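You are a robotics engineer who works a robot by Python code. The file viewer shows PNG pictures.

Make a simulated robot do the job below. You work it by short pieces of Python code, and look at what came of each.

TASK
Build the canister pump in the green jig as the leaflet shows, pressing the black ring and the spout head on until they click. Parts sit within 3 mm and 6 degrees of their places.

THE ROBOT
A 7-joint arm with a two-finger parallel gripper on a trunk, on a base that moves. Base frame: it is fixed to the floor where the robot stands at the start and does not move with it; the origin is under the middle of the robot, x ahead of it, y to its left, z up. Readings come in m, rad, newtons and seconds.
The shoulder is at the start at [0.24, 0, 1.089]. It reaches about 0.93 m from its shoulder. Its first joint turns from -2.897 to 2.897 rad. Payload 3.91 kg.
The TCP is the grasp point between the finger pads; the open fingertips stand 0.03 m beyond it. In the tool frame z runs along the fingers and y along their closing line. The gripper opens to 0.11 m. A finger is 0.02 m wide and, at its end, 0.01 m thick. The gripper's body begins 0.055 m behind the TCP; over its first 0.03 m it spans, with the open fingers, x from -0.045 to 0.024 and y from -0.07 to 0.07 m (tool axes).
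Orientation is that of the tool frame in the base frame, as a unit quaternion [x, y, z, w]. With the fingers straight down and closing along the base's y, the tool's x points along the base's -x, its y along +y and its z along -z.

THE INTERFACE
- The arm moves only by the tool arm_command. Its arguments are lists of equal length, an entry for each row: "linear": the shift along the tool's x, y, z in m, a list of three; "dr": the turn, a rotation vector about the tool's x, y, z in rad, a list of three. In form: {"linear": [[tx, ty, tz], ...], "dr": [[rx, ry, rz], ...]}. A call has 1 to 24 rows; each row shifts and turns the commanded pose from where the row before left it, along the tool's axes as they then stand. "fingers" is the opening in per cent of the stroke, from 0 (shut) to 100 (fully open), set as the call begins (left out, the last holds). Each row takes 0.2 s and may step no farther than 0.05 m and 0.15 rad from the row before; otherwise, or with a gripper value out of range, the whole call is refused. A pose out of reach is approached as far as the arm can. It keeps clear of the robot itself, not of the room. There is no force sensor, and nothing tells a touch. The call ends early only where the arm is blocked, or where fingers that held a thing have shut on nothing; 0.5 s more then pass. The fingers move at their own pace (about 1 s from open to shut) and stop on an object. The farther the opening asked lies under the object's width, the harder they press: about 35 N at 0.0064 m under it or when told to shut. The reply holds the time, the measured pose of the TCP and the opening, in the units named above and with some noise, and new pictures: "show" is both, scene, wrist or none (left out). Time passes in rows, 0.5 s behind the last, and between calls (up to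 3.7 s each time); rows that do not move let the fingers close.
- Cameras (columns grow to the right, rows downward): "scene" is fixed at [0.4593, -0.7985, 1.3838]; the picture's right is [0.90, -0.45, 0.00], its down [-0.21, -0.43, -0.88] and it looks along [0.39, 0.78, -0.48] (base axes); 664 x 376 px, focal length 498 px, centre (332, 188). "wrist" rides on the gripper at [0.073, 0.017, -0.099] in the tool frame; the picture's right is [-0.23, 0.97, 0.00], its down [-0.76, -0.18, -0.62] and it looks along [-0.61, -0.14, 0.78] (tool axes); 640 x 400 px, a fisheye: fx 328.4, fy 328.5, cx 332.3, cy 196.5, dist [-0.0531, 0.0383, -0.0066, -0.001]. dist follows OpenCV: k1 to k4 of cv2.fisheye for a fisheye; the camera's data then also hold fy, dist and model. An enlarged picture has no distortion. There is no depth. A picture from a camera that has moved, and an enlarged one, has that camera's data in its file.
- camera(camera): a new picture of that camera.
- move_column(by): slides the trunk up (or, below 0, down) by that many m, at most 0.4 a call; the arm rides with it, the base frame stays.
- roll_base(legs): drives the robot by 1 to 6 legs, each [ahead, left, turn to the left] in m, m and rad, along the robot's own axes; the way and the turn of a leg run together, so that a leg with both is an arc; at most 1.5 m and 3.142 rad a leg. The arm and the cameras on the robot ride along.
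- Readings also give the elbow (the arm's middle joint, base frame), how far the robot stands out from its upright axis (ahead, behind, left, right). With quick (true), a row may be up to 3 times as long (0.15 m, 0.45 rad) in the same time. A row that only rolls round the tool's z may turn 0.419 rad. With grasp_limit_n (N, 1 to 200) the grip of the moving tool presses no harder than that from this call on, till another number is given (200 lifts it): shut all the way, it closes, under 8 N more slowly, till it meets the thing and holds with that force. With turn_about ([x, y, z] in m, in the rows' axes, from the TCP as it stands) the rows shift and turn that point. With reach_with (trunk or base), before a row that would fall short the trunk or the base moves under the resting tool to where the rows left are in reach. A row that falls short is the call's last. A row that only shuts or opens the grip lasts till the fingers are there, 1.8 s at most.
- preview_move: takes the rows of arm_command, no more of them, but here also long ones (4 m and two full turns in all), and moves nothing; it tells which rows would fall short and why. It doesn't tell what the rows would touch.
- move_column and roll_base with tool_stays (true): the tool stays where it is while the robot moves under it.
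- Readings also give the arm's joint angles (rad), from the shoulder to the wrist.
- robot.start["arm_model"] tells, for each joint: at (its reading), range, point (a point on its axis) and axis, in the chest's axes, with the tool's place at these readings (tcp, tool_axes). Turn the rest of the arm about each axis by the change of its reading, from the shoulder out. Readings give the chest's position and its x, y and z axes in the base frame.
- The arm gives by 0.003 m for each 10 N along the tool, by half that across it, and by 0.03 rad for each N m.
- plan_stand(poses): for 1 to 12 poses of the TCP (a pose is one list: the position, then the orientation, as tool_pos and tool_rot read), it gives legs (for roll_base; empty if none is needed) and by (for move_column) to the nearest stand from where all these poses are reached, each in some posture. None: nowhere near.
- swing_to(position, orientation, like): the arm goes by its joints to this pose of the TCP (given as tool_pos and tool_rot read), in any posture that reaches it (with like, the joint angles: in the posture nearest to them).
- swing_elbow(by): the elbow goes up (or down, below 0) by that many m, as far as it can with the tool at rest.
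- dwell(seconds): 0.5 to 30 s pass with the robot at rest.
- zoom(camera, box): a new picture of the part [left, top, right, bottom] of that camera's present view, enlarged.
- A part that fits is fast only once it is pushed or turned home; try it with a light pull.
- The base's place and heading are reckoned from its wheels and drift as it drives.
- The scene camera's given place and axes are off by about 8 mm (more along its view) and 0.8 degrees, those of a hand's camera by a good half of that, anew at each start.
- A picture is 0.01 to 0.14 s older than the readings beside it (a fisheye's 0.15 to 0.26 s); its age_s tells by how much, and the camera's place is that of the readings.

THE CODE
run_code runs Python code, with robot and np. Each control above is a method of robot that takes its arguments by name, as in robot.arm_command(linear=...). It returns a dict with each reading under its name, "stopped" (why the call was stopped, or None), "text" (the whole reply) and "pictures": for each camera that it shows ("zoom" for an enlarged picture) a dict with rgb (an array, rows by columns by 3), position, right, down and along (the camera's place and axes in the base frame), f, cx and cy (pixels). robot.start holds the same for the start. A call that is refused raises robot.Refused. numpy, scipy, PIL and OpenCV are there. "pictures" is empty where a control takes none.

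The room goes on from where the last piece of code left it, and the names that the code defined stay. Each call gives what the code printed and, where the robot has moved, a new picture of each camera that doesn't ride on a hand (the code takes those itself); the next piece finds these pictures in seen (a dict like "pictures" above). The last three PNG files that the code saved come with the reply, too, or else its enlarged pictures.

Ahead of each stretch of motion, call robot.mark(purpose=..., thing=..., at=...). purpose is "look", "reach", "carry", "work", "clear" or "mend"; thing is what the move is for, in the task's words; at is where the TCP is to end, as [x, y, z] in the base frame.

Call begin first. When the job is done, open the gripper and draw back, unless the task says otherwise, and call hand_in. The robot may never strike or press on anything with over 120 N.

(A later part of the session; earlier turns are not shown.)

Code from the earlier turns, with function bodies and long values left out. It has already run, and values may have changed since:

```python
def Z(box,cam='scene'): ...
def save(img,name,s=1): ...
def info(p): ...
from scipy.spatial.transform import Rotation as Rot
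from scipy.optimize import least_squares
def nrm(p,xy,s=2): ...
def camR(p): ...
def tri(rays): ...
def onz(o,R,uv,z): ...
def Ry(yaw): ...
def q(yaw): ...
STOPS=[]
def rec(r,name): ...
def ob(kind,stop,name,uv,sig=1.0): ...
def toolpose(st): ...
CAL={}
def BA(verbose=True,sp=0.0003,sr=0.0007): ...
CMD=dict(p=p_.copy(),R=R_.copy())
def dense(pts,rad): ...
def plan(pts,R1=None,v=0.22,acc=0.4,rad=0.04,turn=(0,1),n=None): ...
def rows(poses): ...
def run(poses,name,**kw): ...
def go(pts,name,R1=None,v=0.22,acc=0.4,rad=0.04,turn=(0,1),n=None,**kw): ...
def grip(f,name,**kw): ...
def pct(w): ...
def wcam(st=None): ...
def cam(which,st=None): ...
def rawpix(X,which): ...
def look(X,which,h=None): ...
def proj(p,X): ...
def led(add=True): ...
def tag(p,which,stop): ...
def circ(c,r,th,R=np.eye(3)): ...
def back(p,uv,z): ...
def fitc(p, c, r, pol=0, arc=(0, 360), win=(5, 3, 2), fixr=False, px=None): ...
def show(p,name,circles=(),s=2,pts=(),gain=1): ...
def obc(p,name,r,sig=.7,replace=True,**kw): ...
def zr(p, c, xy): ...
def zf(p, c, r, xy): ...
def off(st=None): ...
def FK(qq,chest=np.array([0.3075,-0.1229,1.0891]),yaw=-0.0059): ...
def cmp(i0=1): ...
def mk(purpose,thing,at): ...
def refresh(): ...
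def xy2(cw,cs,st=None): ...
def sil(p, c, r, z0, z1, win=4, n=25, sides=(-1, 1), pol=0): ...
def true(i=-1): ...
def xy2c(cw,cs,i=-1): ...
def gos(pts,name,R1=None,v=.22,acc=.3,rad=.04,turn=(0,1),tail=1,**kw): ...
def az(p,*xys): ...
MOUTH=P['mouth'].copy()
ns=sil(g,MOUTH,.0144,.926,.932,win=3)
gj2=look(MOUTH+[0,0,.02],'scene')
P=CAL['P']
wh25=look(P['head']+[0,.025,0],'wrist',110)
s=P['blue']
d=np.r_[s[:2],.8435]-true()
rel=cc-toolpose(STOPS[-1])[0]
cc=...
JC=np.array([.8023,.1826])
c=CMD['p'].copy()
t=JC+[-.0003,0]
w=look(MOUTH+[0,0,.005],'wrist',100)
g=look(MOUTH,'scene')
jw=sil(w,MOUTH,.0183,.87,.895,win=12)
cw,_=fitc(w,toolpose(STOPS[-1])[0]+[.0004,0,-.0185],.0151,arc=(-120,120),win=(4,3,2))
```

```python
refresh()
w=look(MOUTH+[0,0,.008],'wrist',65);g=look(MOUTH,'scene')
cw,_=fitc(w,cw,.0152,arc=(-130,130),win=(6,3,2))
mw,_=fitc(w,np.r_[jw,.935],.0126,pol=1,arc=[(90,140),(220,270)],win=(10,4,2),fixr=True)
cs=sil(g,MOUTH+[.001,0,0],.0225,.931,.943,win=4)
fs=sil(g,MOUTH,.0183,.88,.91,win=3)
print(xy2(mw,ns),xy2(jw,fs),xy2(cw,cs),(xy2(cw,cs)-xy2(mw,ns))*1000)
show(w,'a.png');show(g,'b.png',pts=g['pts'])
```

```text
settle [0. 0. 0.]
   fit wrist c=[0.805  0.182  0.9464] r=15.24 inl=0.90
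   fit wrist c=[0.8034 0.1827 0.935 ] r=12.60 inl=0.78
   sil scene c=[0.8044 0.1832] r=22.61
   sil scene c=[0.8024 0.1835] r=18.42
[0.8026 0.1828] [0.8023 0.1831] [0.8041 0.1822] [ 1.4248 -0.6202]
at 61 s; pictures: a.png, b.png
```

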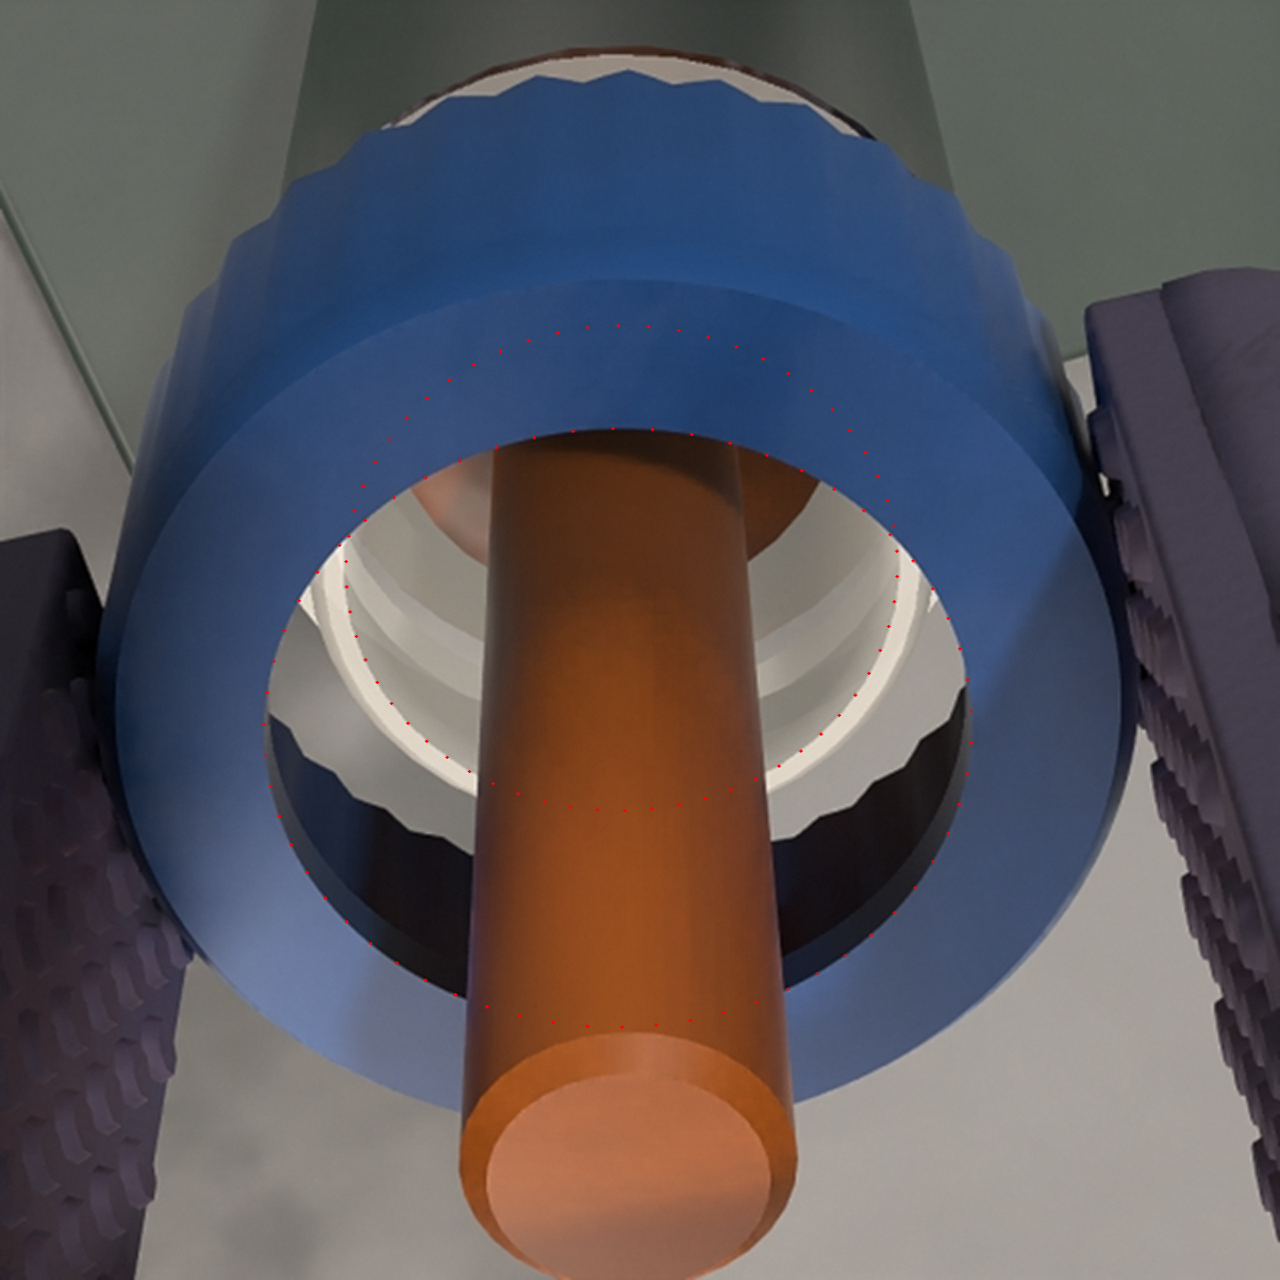

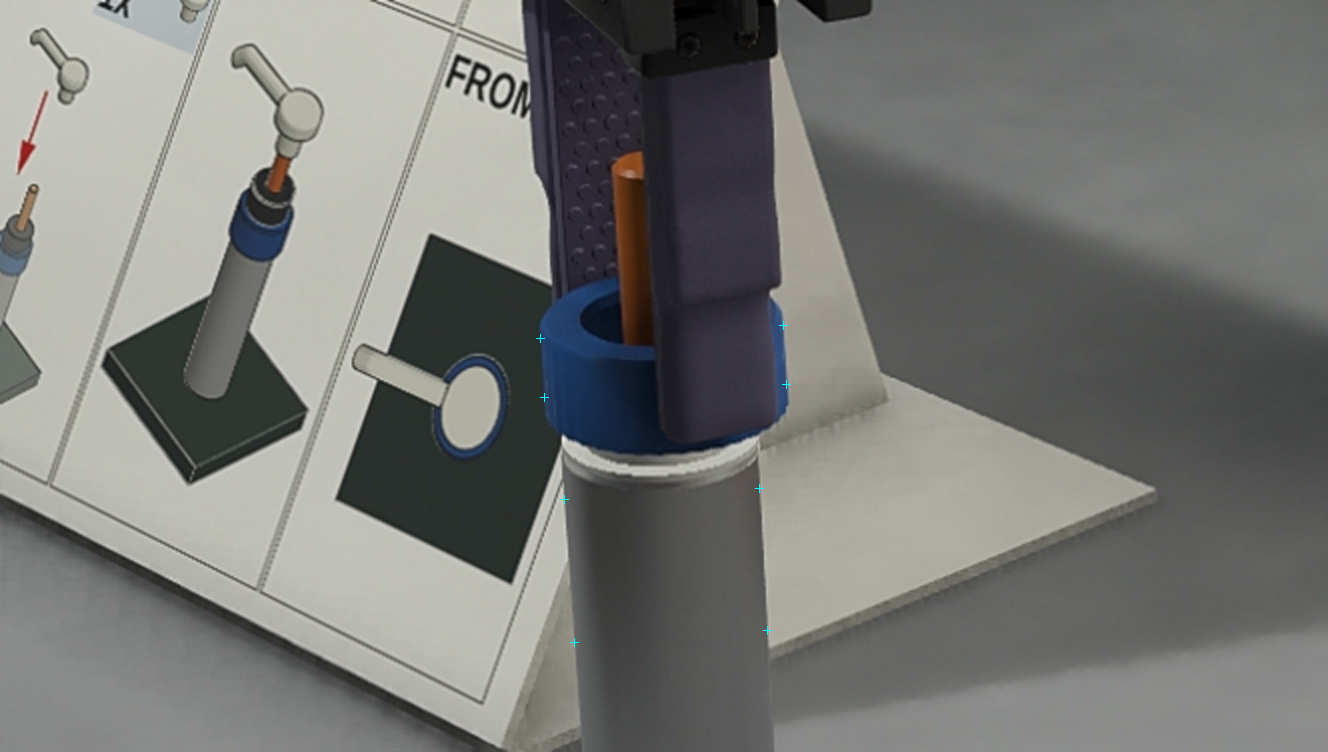

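```python
c=CMD['p']+[-.0013,.0006,0]
ps=[(np.r_[c[:2],z],CMD['R']) for z in (.963,.9605,.958,.9555,.953,.950,.947,.9445,.9428)]
r=run(ps,'blue on')
w=look(MOUTH,'wrist',85);g=look(MOUTH,'scene');led()
show(w,'a.png');show(g,'b.png')
```

```text
[29] blue on rows 9 t=63.3 stopped=None w=0.0443 cmd [0.8007 0.1832 0.9428] | cam-cmd mm [-0.08  0.31  3.97] read-cmd [0.3 1.5 4.3] rot mrad [-2.8 -3.1  1.2] q [-1.574, 1.649, 1.473, 1.796, 1.47, 1.646, 2.904] elbow [0.444, 0.2347, 1.1189]
led pred [334.4076 186.9334] found [335.587  183.2826] [333 180   5   6  23]
at 63 s; pictures: scene, a.png, b.png
```

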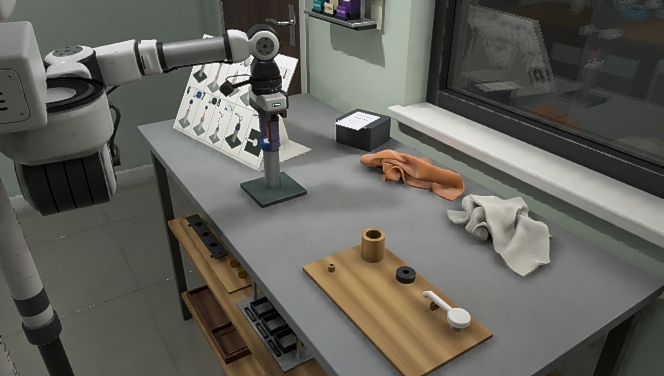

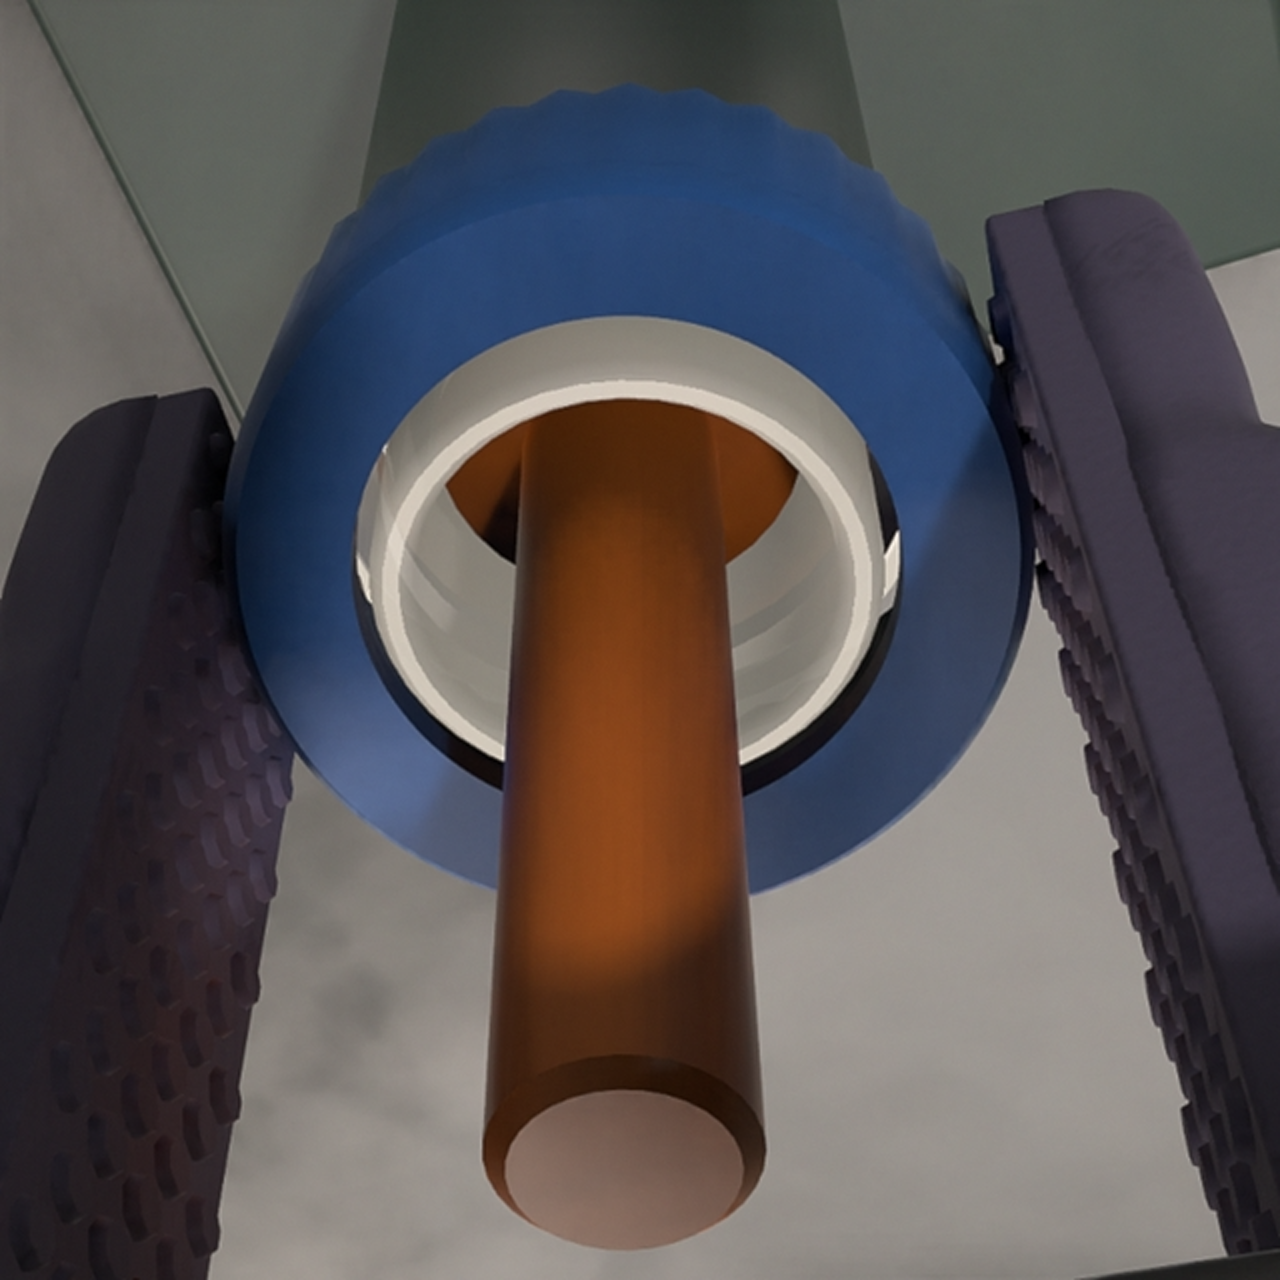

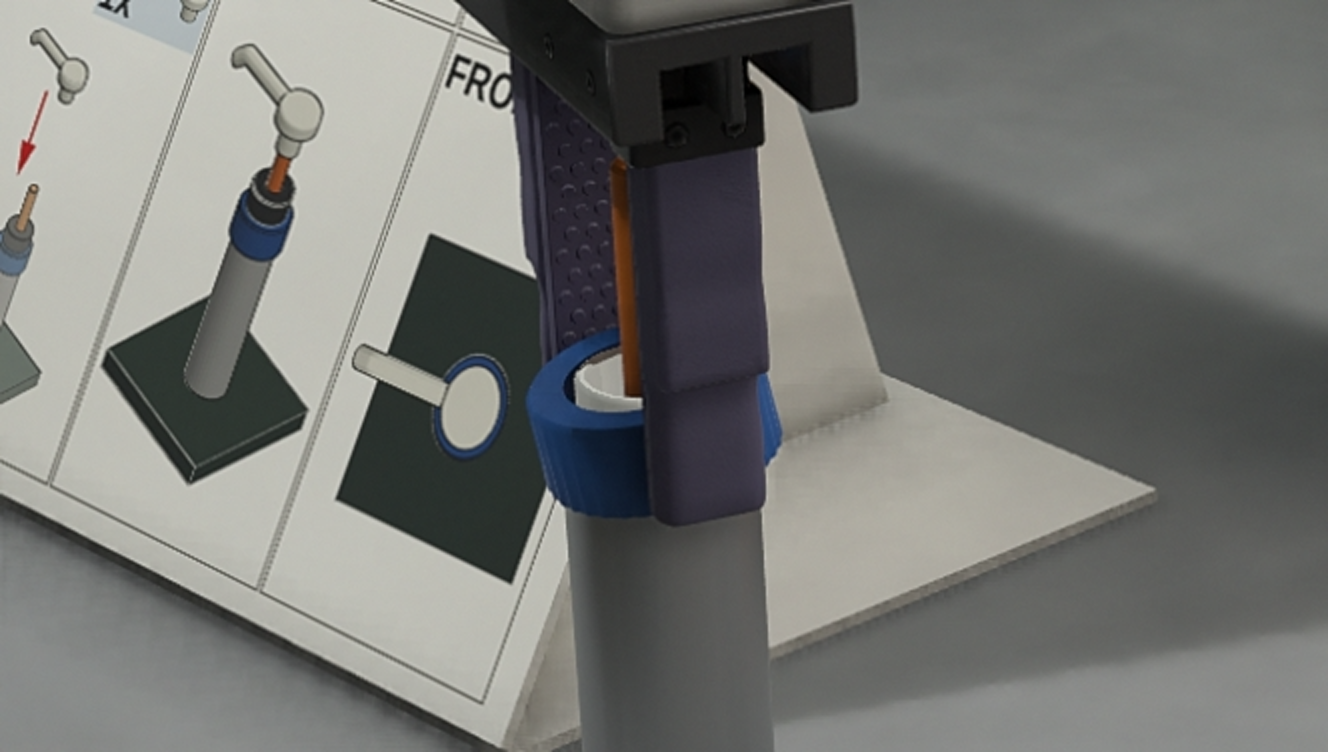

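```python
refresh();cmp(28)
w=look(MOUTH,'wrist',85);g=look(MOUTH,'scene');led(False)
mw,_=fitc(w,MOUTH,.0126,pol=1,arc=[(-130,130)],px=(628,594),win=(6,3,2),fixr=True)
def fit3(obs,c0,shift=np.zeros(3)):
    def res(x):
        R=Rot.from_rotvec([x[3],x[4],0]).as_matrix();out=[]
        for p,r,dz,xys in obs:
            U=proj(p,circ(x[:3]+R[:,2]*dz-(shift if p['which']=='wrist' else 0),r,np.radians(np.arange(0,360,.1)),R))*2
            for xy in xys:
                j=np.linalg.norm(U-xy,axis=1).argmin();t=U[(j+1)%len(U)]-U[j-1];t/=np.linalg.norm(t);e=np.array(xy)-U[j];out.append((e[0]*t[1]-e[1]*t[0])/(3 if p['which']=='wrist' else 1.5))
        return out
    f=least_squares(res,c0,x_scale=[.001]*3+[.05]*2,diff_step=1e-5);print(np.round(f.fun,1));return f.x
x=fit3([(w,.0152,0,[(628,316),(352,555),(902,555),(490,787),(755,792),(450,375),(820,390)]),(w,.0217,0,[(628,195),(237,545),(1021,560)]),(g,.0152,0,[(566,390),(610,412),(610,347)]),(g,.0225,-.0187,[(620,517),(782,440)])],np.r_[.801,.183,.933,0.001,-.2],np.r_[MOUTH[:2]-mw[:2],0])
print(x,np.degrees(x[3:]),MOUTH,toolpose(STOPS[-1])[0])
show(w,'a.png',s=1);save(g['rgb'][120:300,230:430],'b.png',5)
```

```text
settle [0. 0. 0.]
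28 blue over neck fk [0.9 0.2 0.2] [-1.1  0.1  0.9] cam [ 2.6 -0.4 -0.1] [-2.4  0.3  1.3] read [1.5 0.2 0.5] [-2.  0.  0.] [0.3075, -0.123, 1.089] []
29 blue on fk [-0.5  1.4  4.1] [-2.9 -1.7  1.9] cam [-0.1  0.3  4. ] [-2.8 -3.1  1.2] read [0.3 1.5 4.3] [-4. -4.  2.] [0.3069, -0.1232, 1.0891] []
led pred [334.4076 186.9334] found [335.587  183.2826] [333 180   5   6  23]
   fit wrist c=[0.8    0.1834 0.935 ] r=12.60 inl=0.33
[-0.8  1.7  1.8 -1.8 -0.4  1.1  0.   0.6  3.2  3.3 -4.3 -0.9 -0.2  1.4  1.3]
[ 0.802   0.1835  0.9347  0.0311 -0.1024] [ 1.7831 -5.869 ] [0.8032 0.1833 0.935 ] [0.8006 0.1835 0.9468]
at 63 s; pictures: a.png, b.png
```

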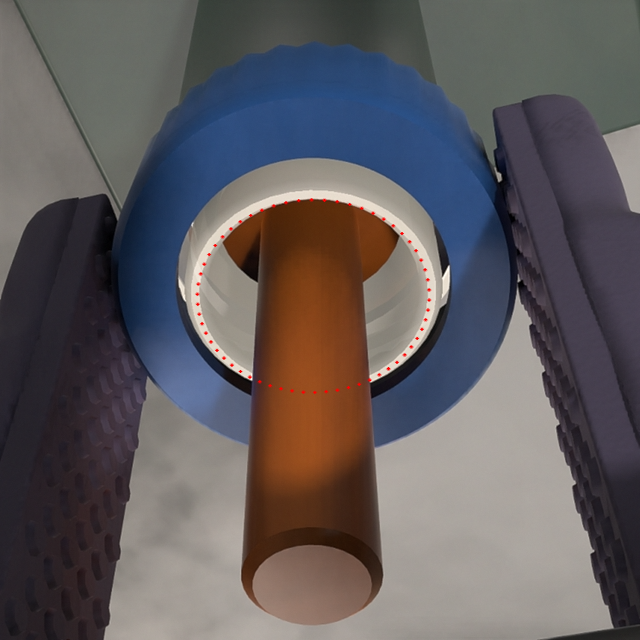

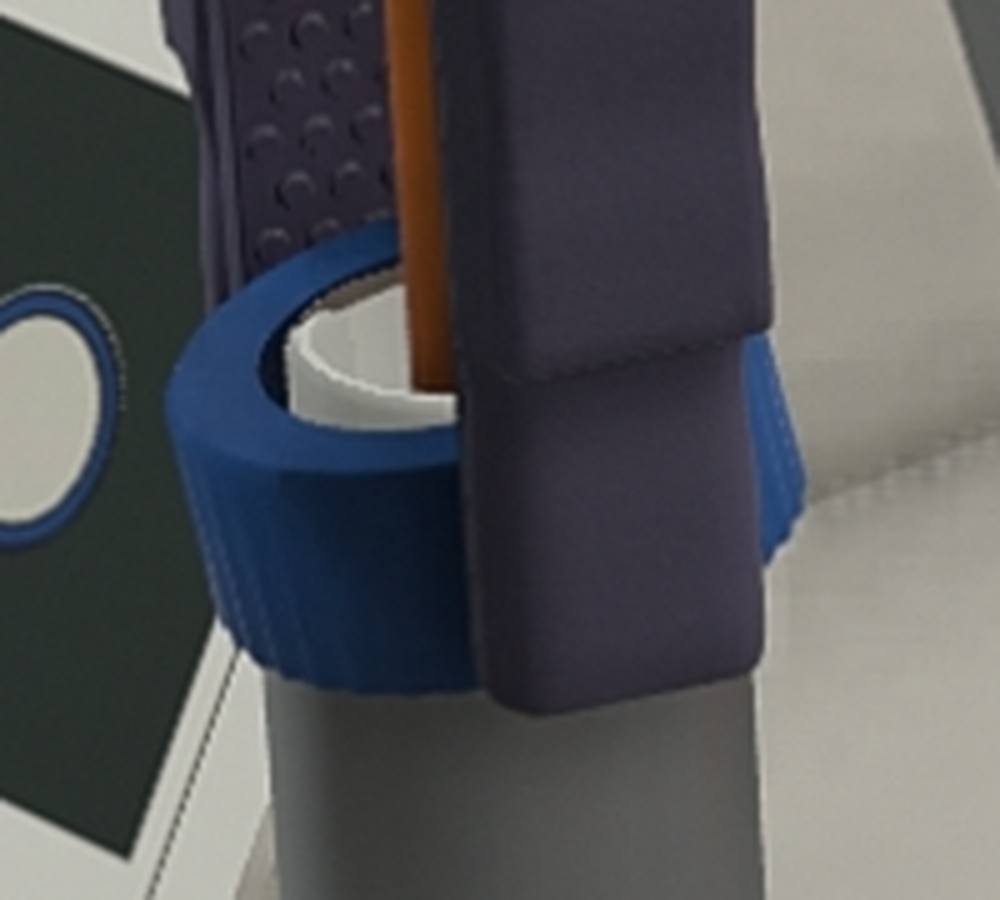

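```python
c=CMD['p'].copy();mk('mend','blue collar',[c[0]+.002,c[1],.94])
ps=[(c+d,CMD['R']) for d in ([0,0,.003],[.0005,0,.0048],[.0013,-.0001,.0048],[.0020,-.0002,.0048])]
r=run(ps,'ease blue',fingers=0,grasp_limit_n=3)
w=look(MOUTH,'wrist',85);g=look(MOUTH,'scene');led(False);cmp(30)
show(w,'a.png');save(g['rgb'][120:300,230:430],'b.png',5)
```

```text
[30] ease blue rows 4 t=64.5 stopped=None w=0.0441 cmd [0.8027 0.183  0.9476] | cam-cmd mm [1.51 1.   0.86] read-cmd [0.5 1.  0.4] rot mrad [-3.2 -0.1  0.3] q [-1.569, 1.653, 1.473, 1.791, 1.468, 1.648, 2.904] elbow [0.4464, 0.2347, 1.1244]
led pred [331.8116 186.045 ] found [330.02 188.38] [327 185   6   6  25]
30 ease blue fk [-0.5  1.8  0.5] [-0.8  0.3  1.7] cam [1.5 1.  0.9] [-3.2 -0.1  0.3] read [0.5 1.  0.4] [-2.  0.  2.] [0.3075, -0.123, 1.0889] []
at 64 s; pictures: scene, a.png, b.png
```

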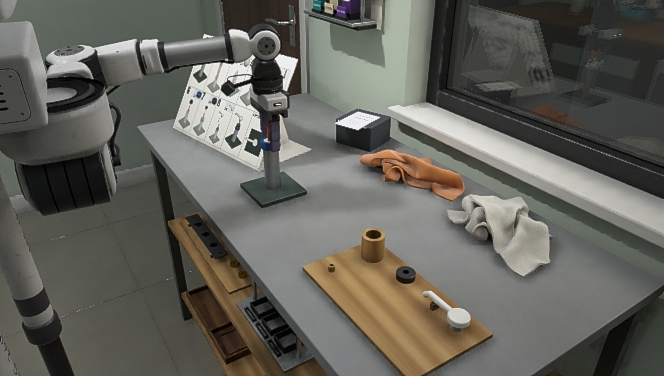

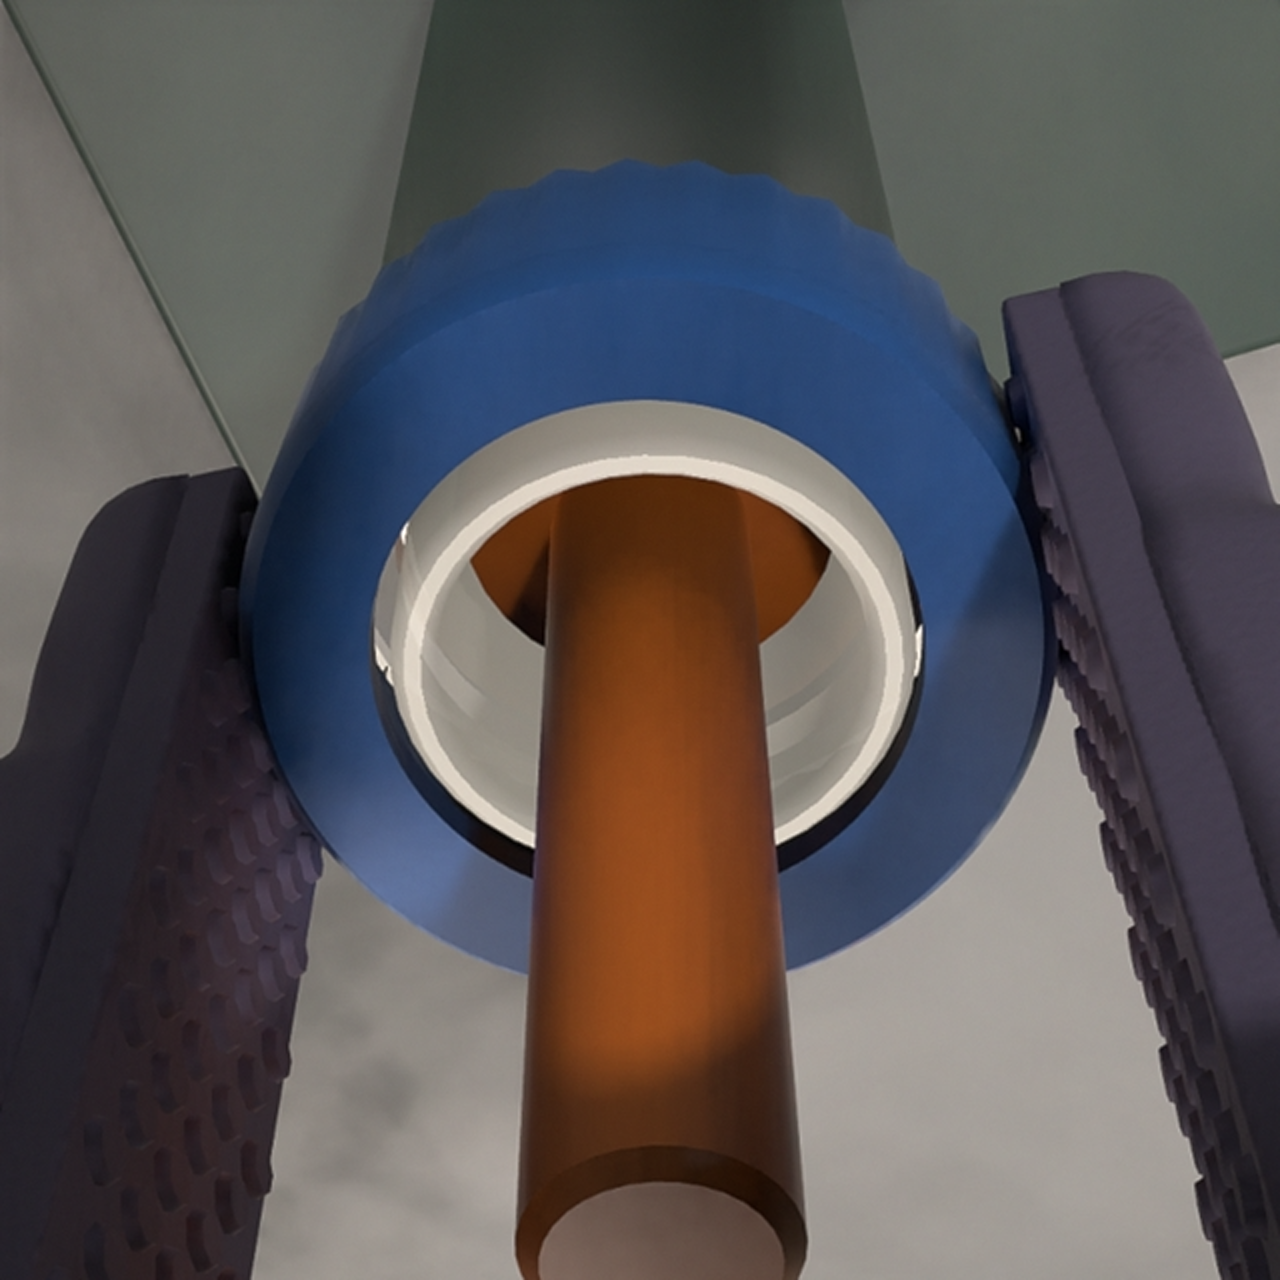

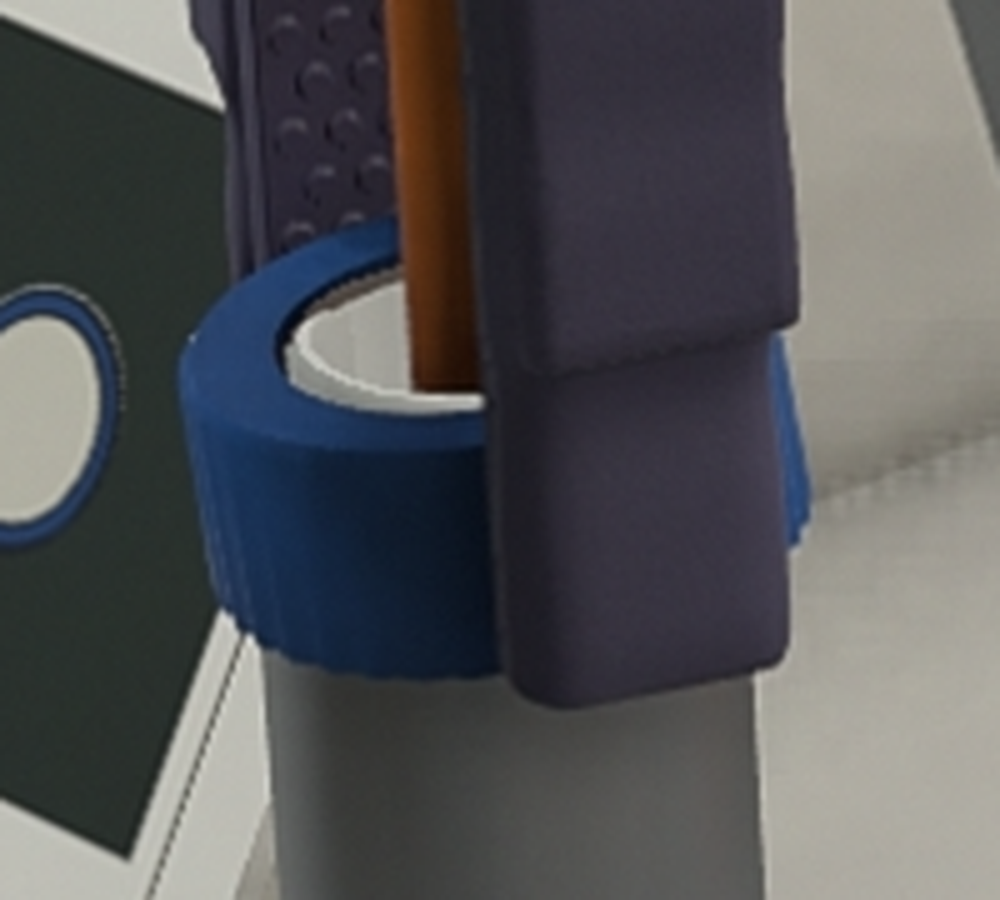

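```python
c=CMD['p']+[.0001,.0001,0];mk('carry','blue collar',[c[0],c[1],.937])
ps=[(np.r_[c[:2],z],CMD['R']) for z in (.9462,.9442,.942,.9398,.938,.9368)]
r=run(ps,'blue down')
w=look(MOUTH-[0,0,.005],'wrist',85);g=look(MOUTH,'scene');led(False);cmp(31)
show(w,'a.png');save(g['rgb'][120:300,230:430],'b.png',5)
```

```text
[31] blue down rows 6 t=65.9 stopped=None w=0.0438 cmd [0.8028 0.1831 0.9368] | cam-cmd mm [ 1.53  1.57 -0.07] read-cmd [1.2 1.5 1.1] rot mrad [-3.5 -2.3  0.2] q [-1.571, 1.639, 1.489, 1.796, 1.485, 1.632, 2.902] elbow [0.4449, 0.2348, 1.1145]
led pred [332.7632 187.4679] found [332.375  187.8333] [330 185   5   6  24]
31 blue down fk [-0.2  1.9  0.7] [-1.5 -2.8  3.1] cam [ 1.5  1.6 -0.1] [-3.5 -2.3  0.2] read [1.2 1.5 1.1] [ 0. -4.  4.] [0.3076, -0.1229, 1.089] []
at 66 s; pictures: scene, a.png, b.png
```

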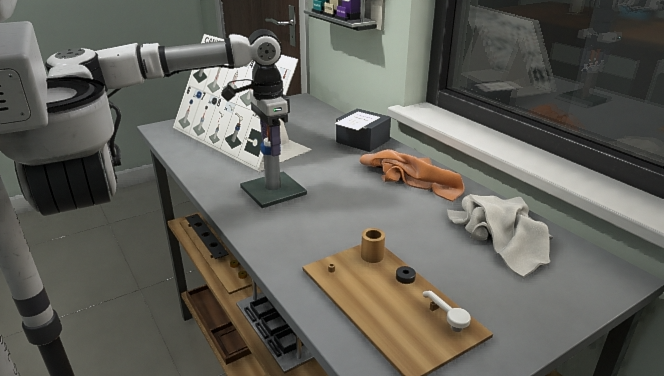

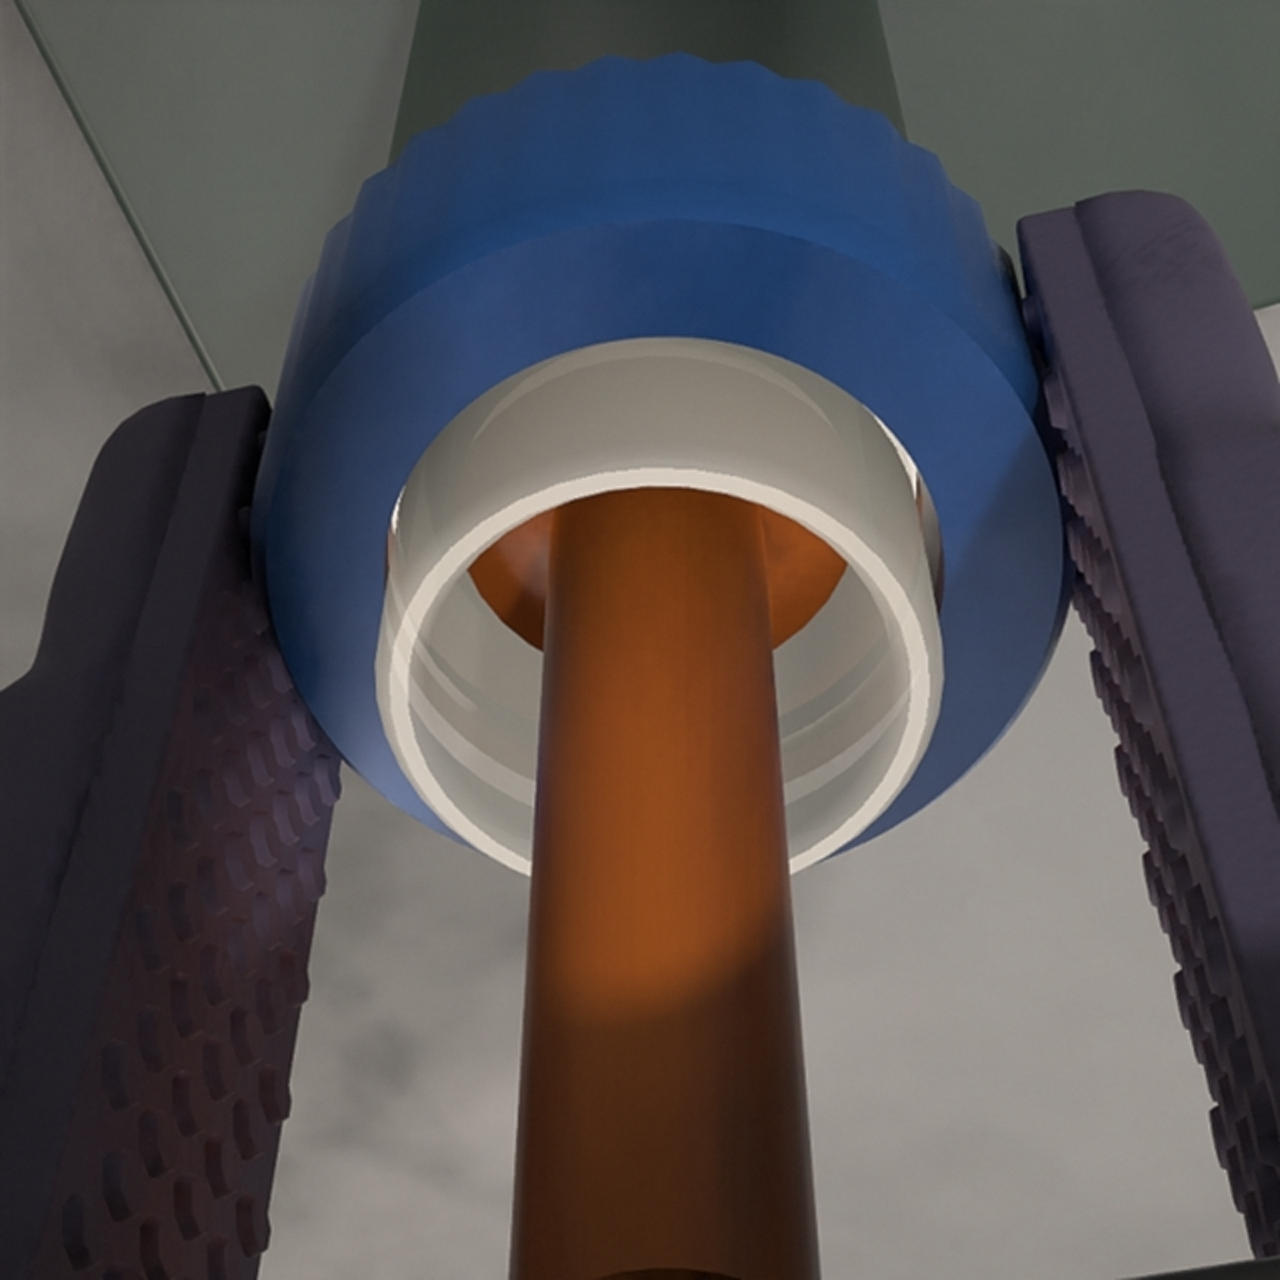

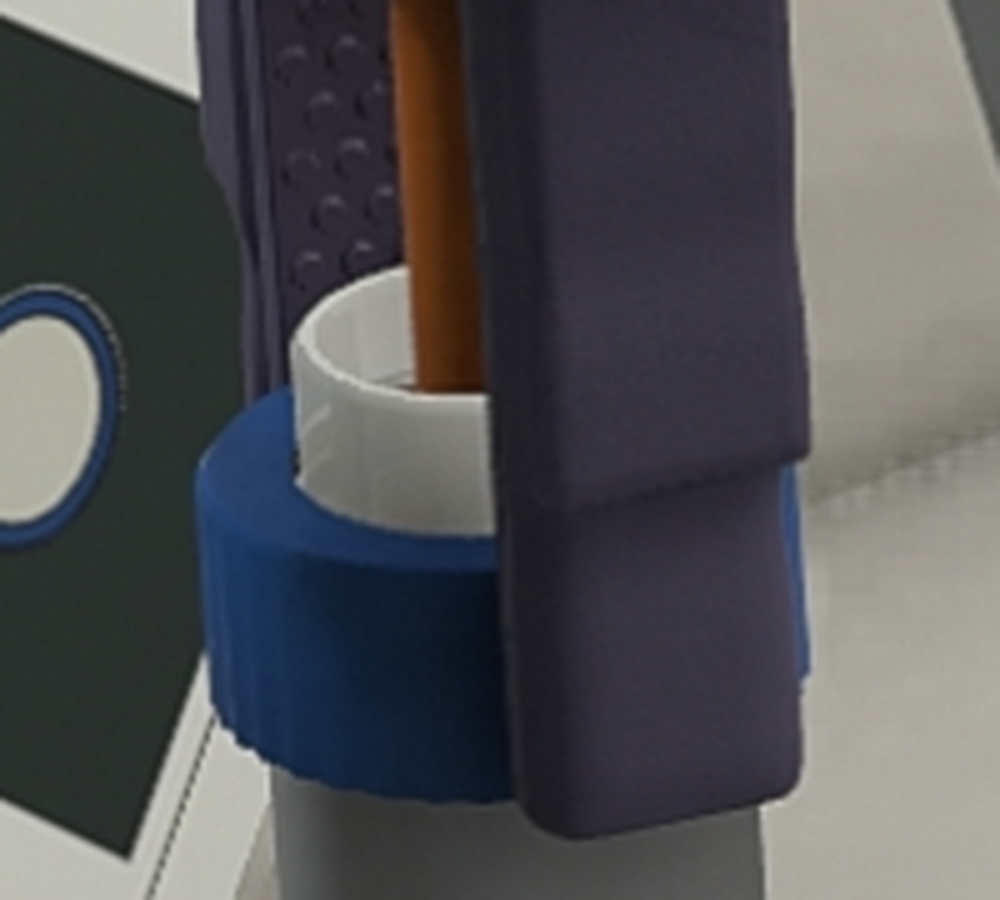

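```python
c=CMD['p'].copy();mk('clear','blue collar',[c[0],c[1],1.03])
r=grip(pct(.055),'release blue',grasp_limit_n=200)
s=P['black'];mk('reach','black ring',[s[0],s[1],.843]);t=s[:2]+[-.0015,.0003]
r=gos([[c[0],c[1],1.052],[*t,.96],[*t,.864]],'above black',rad=[.035,.04],v=.245,acc=.3)
w=look(s,'wrist',75);g=look(s,'scene');led();gj3=look(MOUTH+[0,0,.01],'scene')
obc(w,'black',.0065,win=(14,4,2));
show(w,'a.png');show(g,'b.png');show(gj3,'c.png',[(MOUTH-[0,0,.0105],.0217)])
BA(False,sp=.0008,sr=.001);P=CAL['P'];print(P['black'],true(),CAL['st'][len(STOPS)-1]*1000)
```

```text
[32] release blue rows 1 t=66.8 stopped=None w=0.0546 cmd [0.8028 0.1831 0.9368] | cam-cmd mm [ 1.53  1.56 -0.07] read-cmd [1.2 1.3 1. ] rot mrad [-3.5 -2.3  0.1] q [-1.571, 1.639, 1.489, 1.796, 1.485, 1.632, 2.901] elbow [0.4449, 0.2348, 1.1145]
[33] above black rows 18 t=70.7 stopped=None w=0.0546 cmd [ 0.8923 -0.2377  0.864 ] | cam-cmd mm [-0.36 -0.14 -0.84] read-cmd [-0.4  1.3 -1.1] rot mrad [-3.5 -2.8  1.5] q [-0.681, 1.66, 1.691, 1.826, 1.517, 1.431, 1.997] elbow [0.71, 0.0725, 1.1162]
led pred [331.1368 189.5432] found [329.9138 187.9828] [327 185   6   6  29]
black   fit wrist c=[ 0.8934 -0.2384  0.8218] r=6.50 inl=1.00
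[ 0.8937 -0.2381  0.8216] [ 0.892  -0.2374  0.8633] [ 0.1059  0.3807  0.1486 -0.0669 -0.5741 -0.2445]
at 71 s; pictures: scene, a.png, b.png, c.png
```

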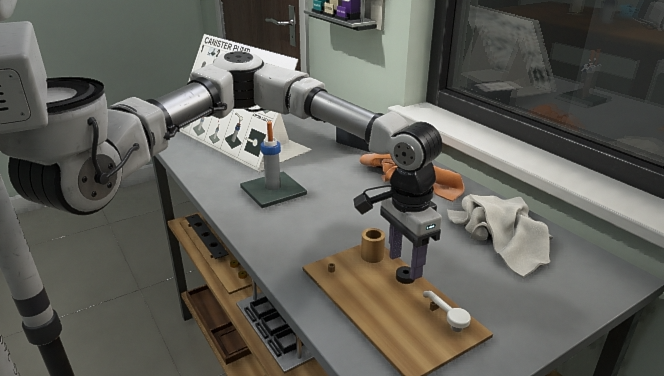

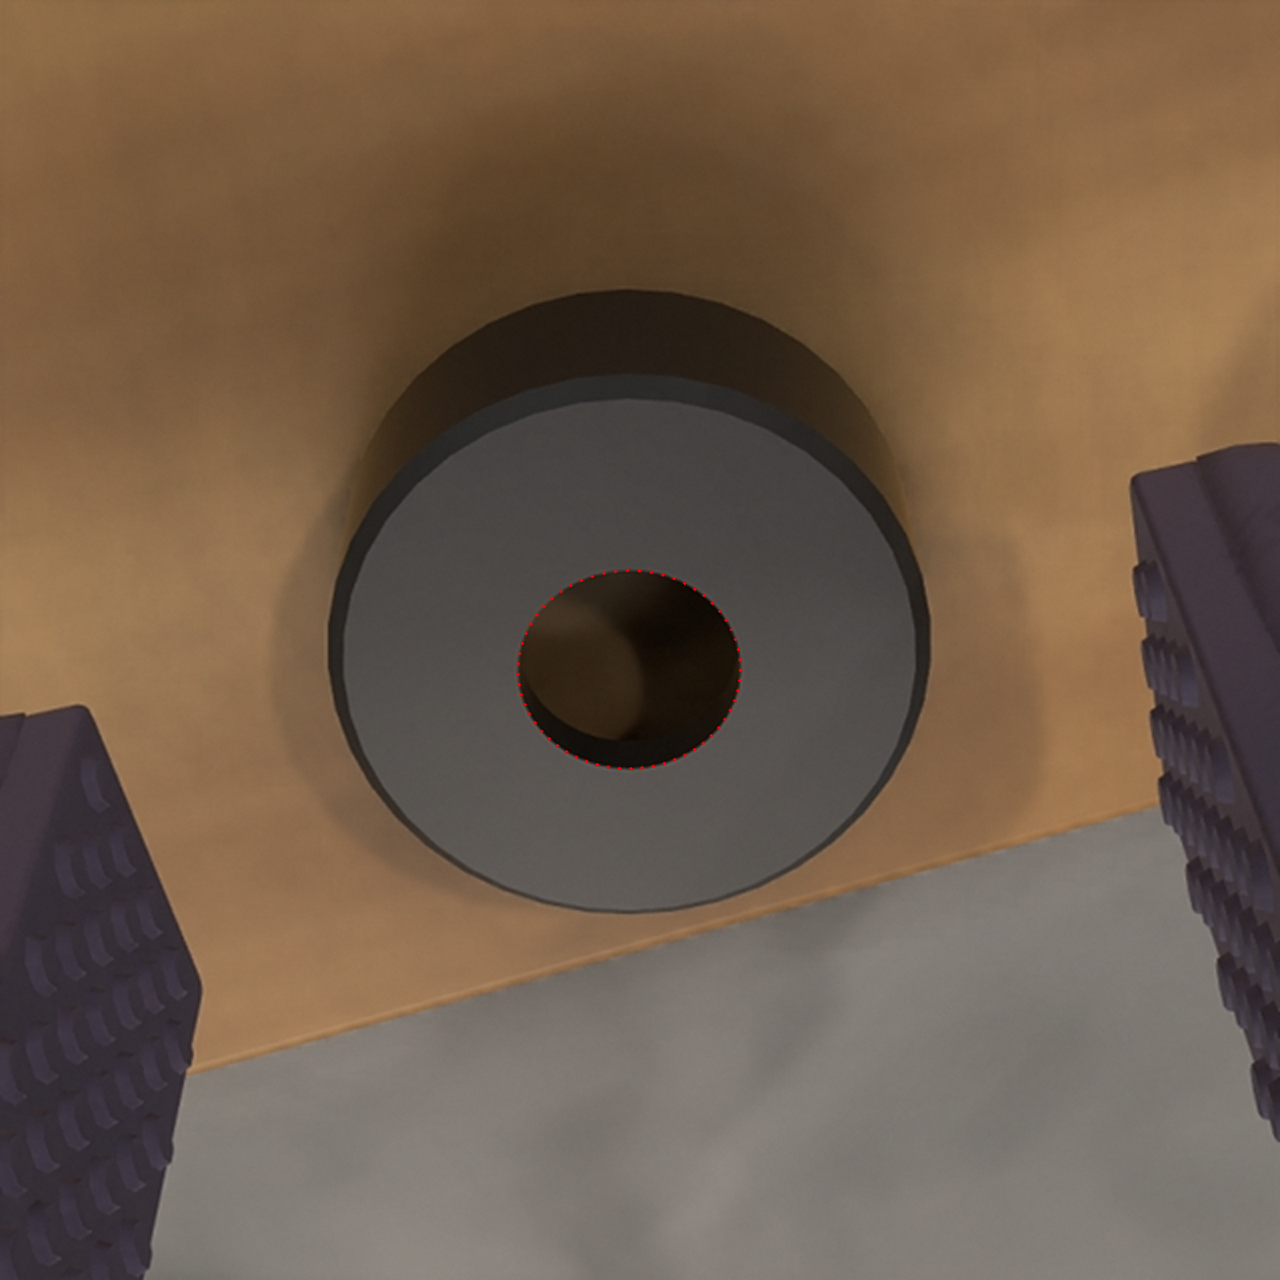

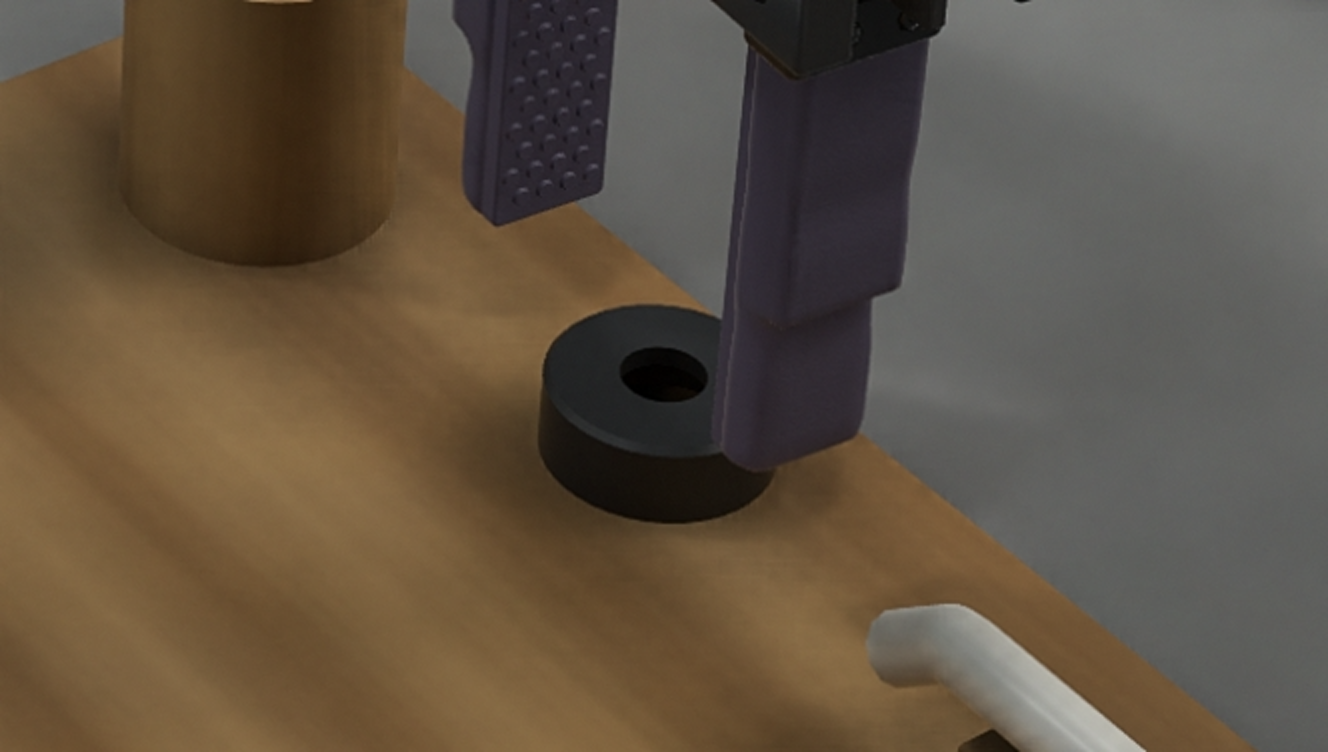

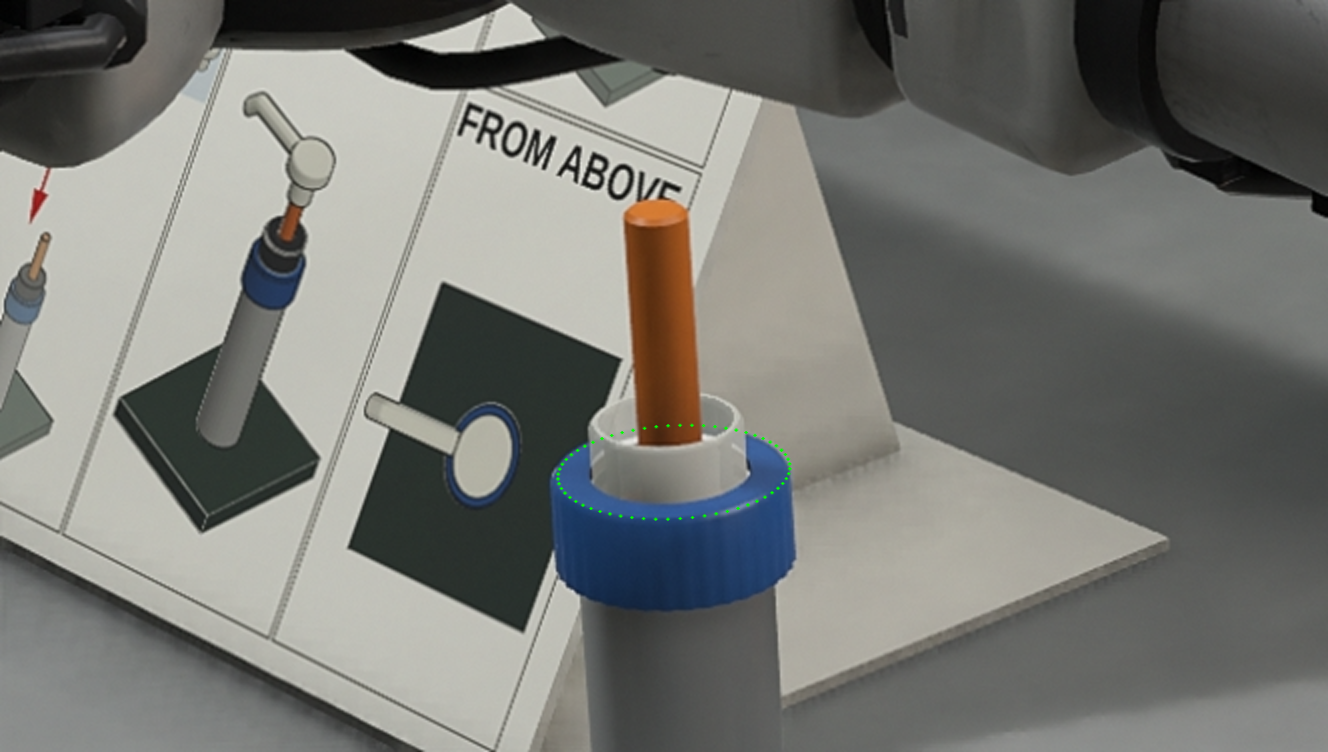

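```python
ts=sil(gj3,MOUTH,.0059,.962,.974);ns=sil(gj3,MOUTH,.0144,.927,.932,win=3);print(zr(gj3,MOUTH,(657,210)))
s=P['black'];d=np.r_[s[:2],.8418]-true();print(d)
r=gos([CMD['p']+d*[.7,.8,1]],'at black',acc=.12,tail=0,fingers=pct(.047))
w=look(s,'wrist',75);cc,_=fitc(w,s,.0065,win=(20,6,2));rel=cc-toolpose(STOPS[-1])[0];print('rel',rel*1000);show(w,'a.png',s=1)
if np.abs(rel[:2]).max()<.002:
    r=grip(0,'grip black',grasp_limit_n=200)
    w=look(s,'wrist',75);cc,_=fitc(w,cc,.0065,win=(16,4,2));print('rel',(cc-toolpose(STOPS[-1])[0])*1000);show(w,'b.png');led();show(look(s,'scene'),'c.png')
```

```text
sil scene c=[0.803  0.1833] r=5.92
   sil scene c=[0.8024 0.1835] r=14.55
(np.float64(0.9768), 0.02)
[ 0.0017 -0.0006 -0.0215]
[34] at black rows 5 t=72.0 stopped=None w=0.0466 cmd [ 0.8935 -0.2382  0.8425] | cam-cmd mm [ 0.24  0.13 -0.03] read-cmd [ 0.8  1.4 -0.8] rot mrad [-1.7 -1.7  1.2] q [-0.672, 1.632, 1.724, 1.812, 1.55, 1.403, 2.0] elbow [0.7125, 0.069, 1.1059]
   fit wrist c=[ 0.8923 -0.2385  0.8216] r=6.45 inl=1.00
rel [ -1.3666  -0.4098 -20.8103]
[35] grip black rows 1 t=73.0 stopped=None w=0.0345 cmd [ 0.8935 -0.2382  0.8425] | cam-cmd mm [0.25 0.02 0.18] read-cmd [ 0.8  1.4 -0.6] rot mrad [-1.8 -1.8  1.2] q [-0.672, 1.634, 1.724, 1.812, 1.55, 1.403, 2.0] elbow [0.7125, 0.069, 1.1059]
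   fit wrist c=[ 0.8936 -0.2383  0.8216] r=6.56 inl=1.00
rel [ -0.0638  -0.1249 -21.0196]
led pred [330.5194 186.703 ] found [330.  186.5] [327 183   6   7  30]
at 73 s; pictures: scene, a.png, b.png, c.png
```

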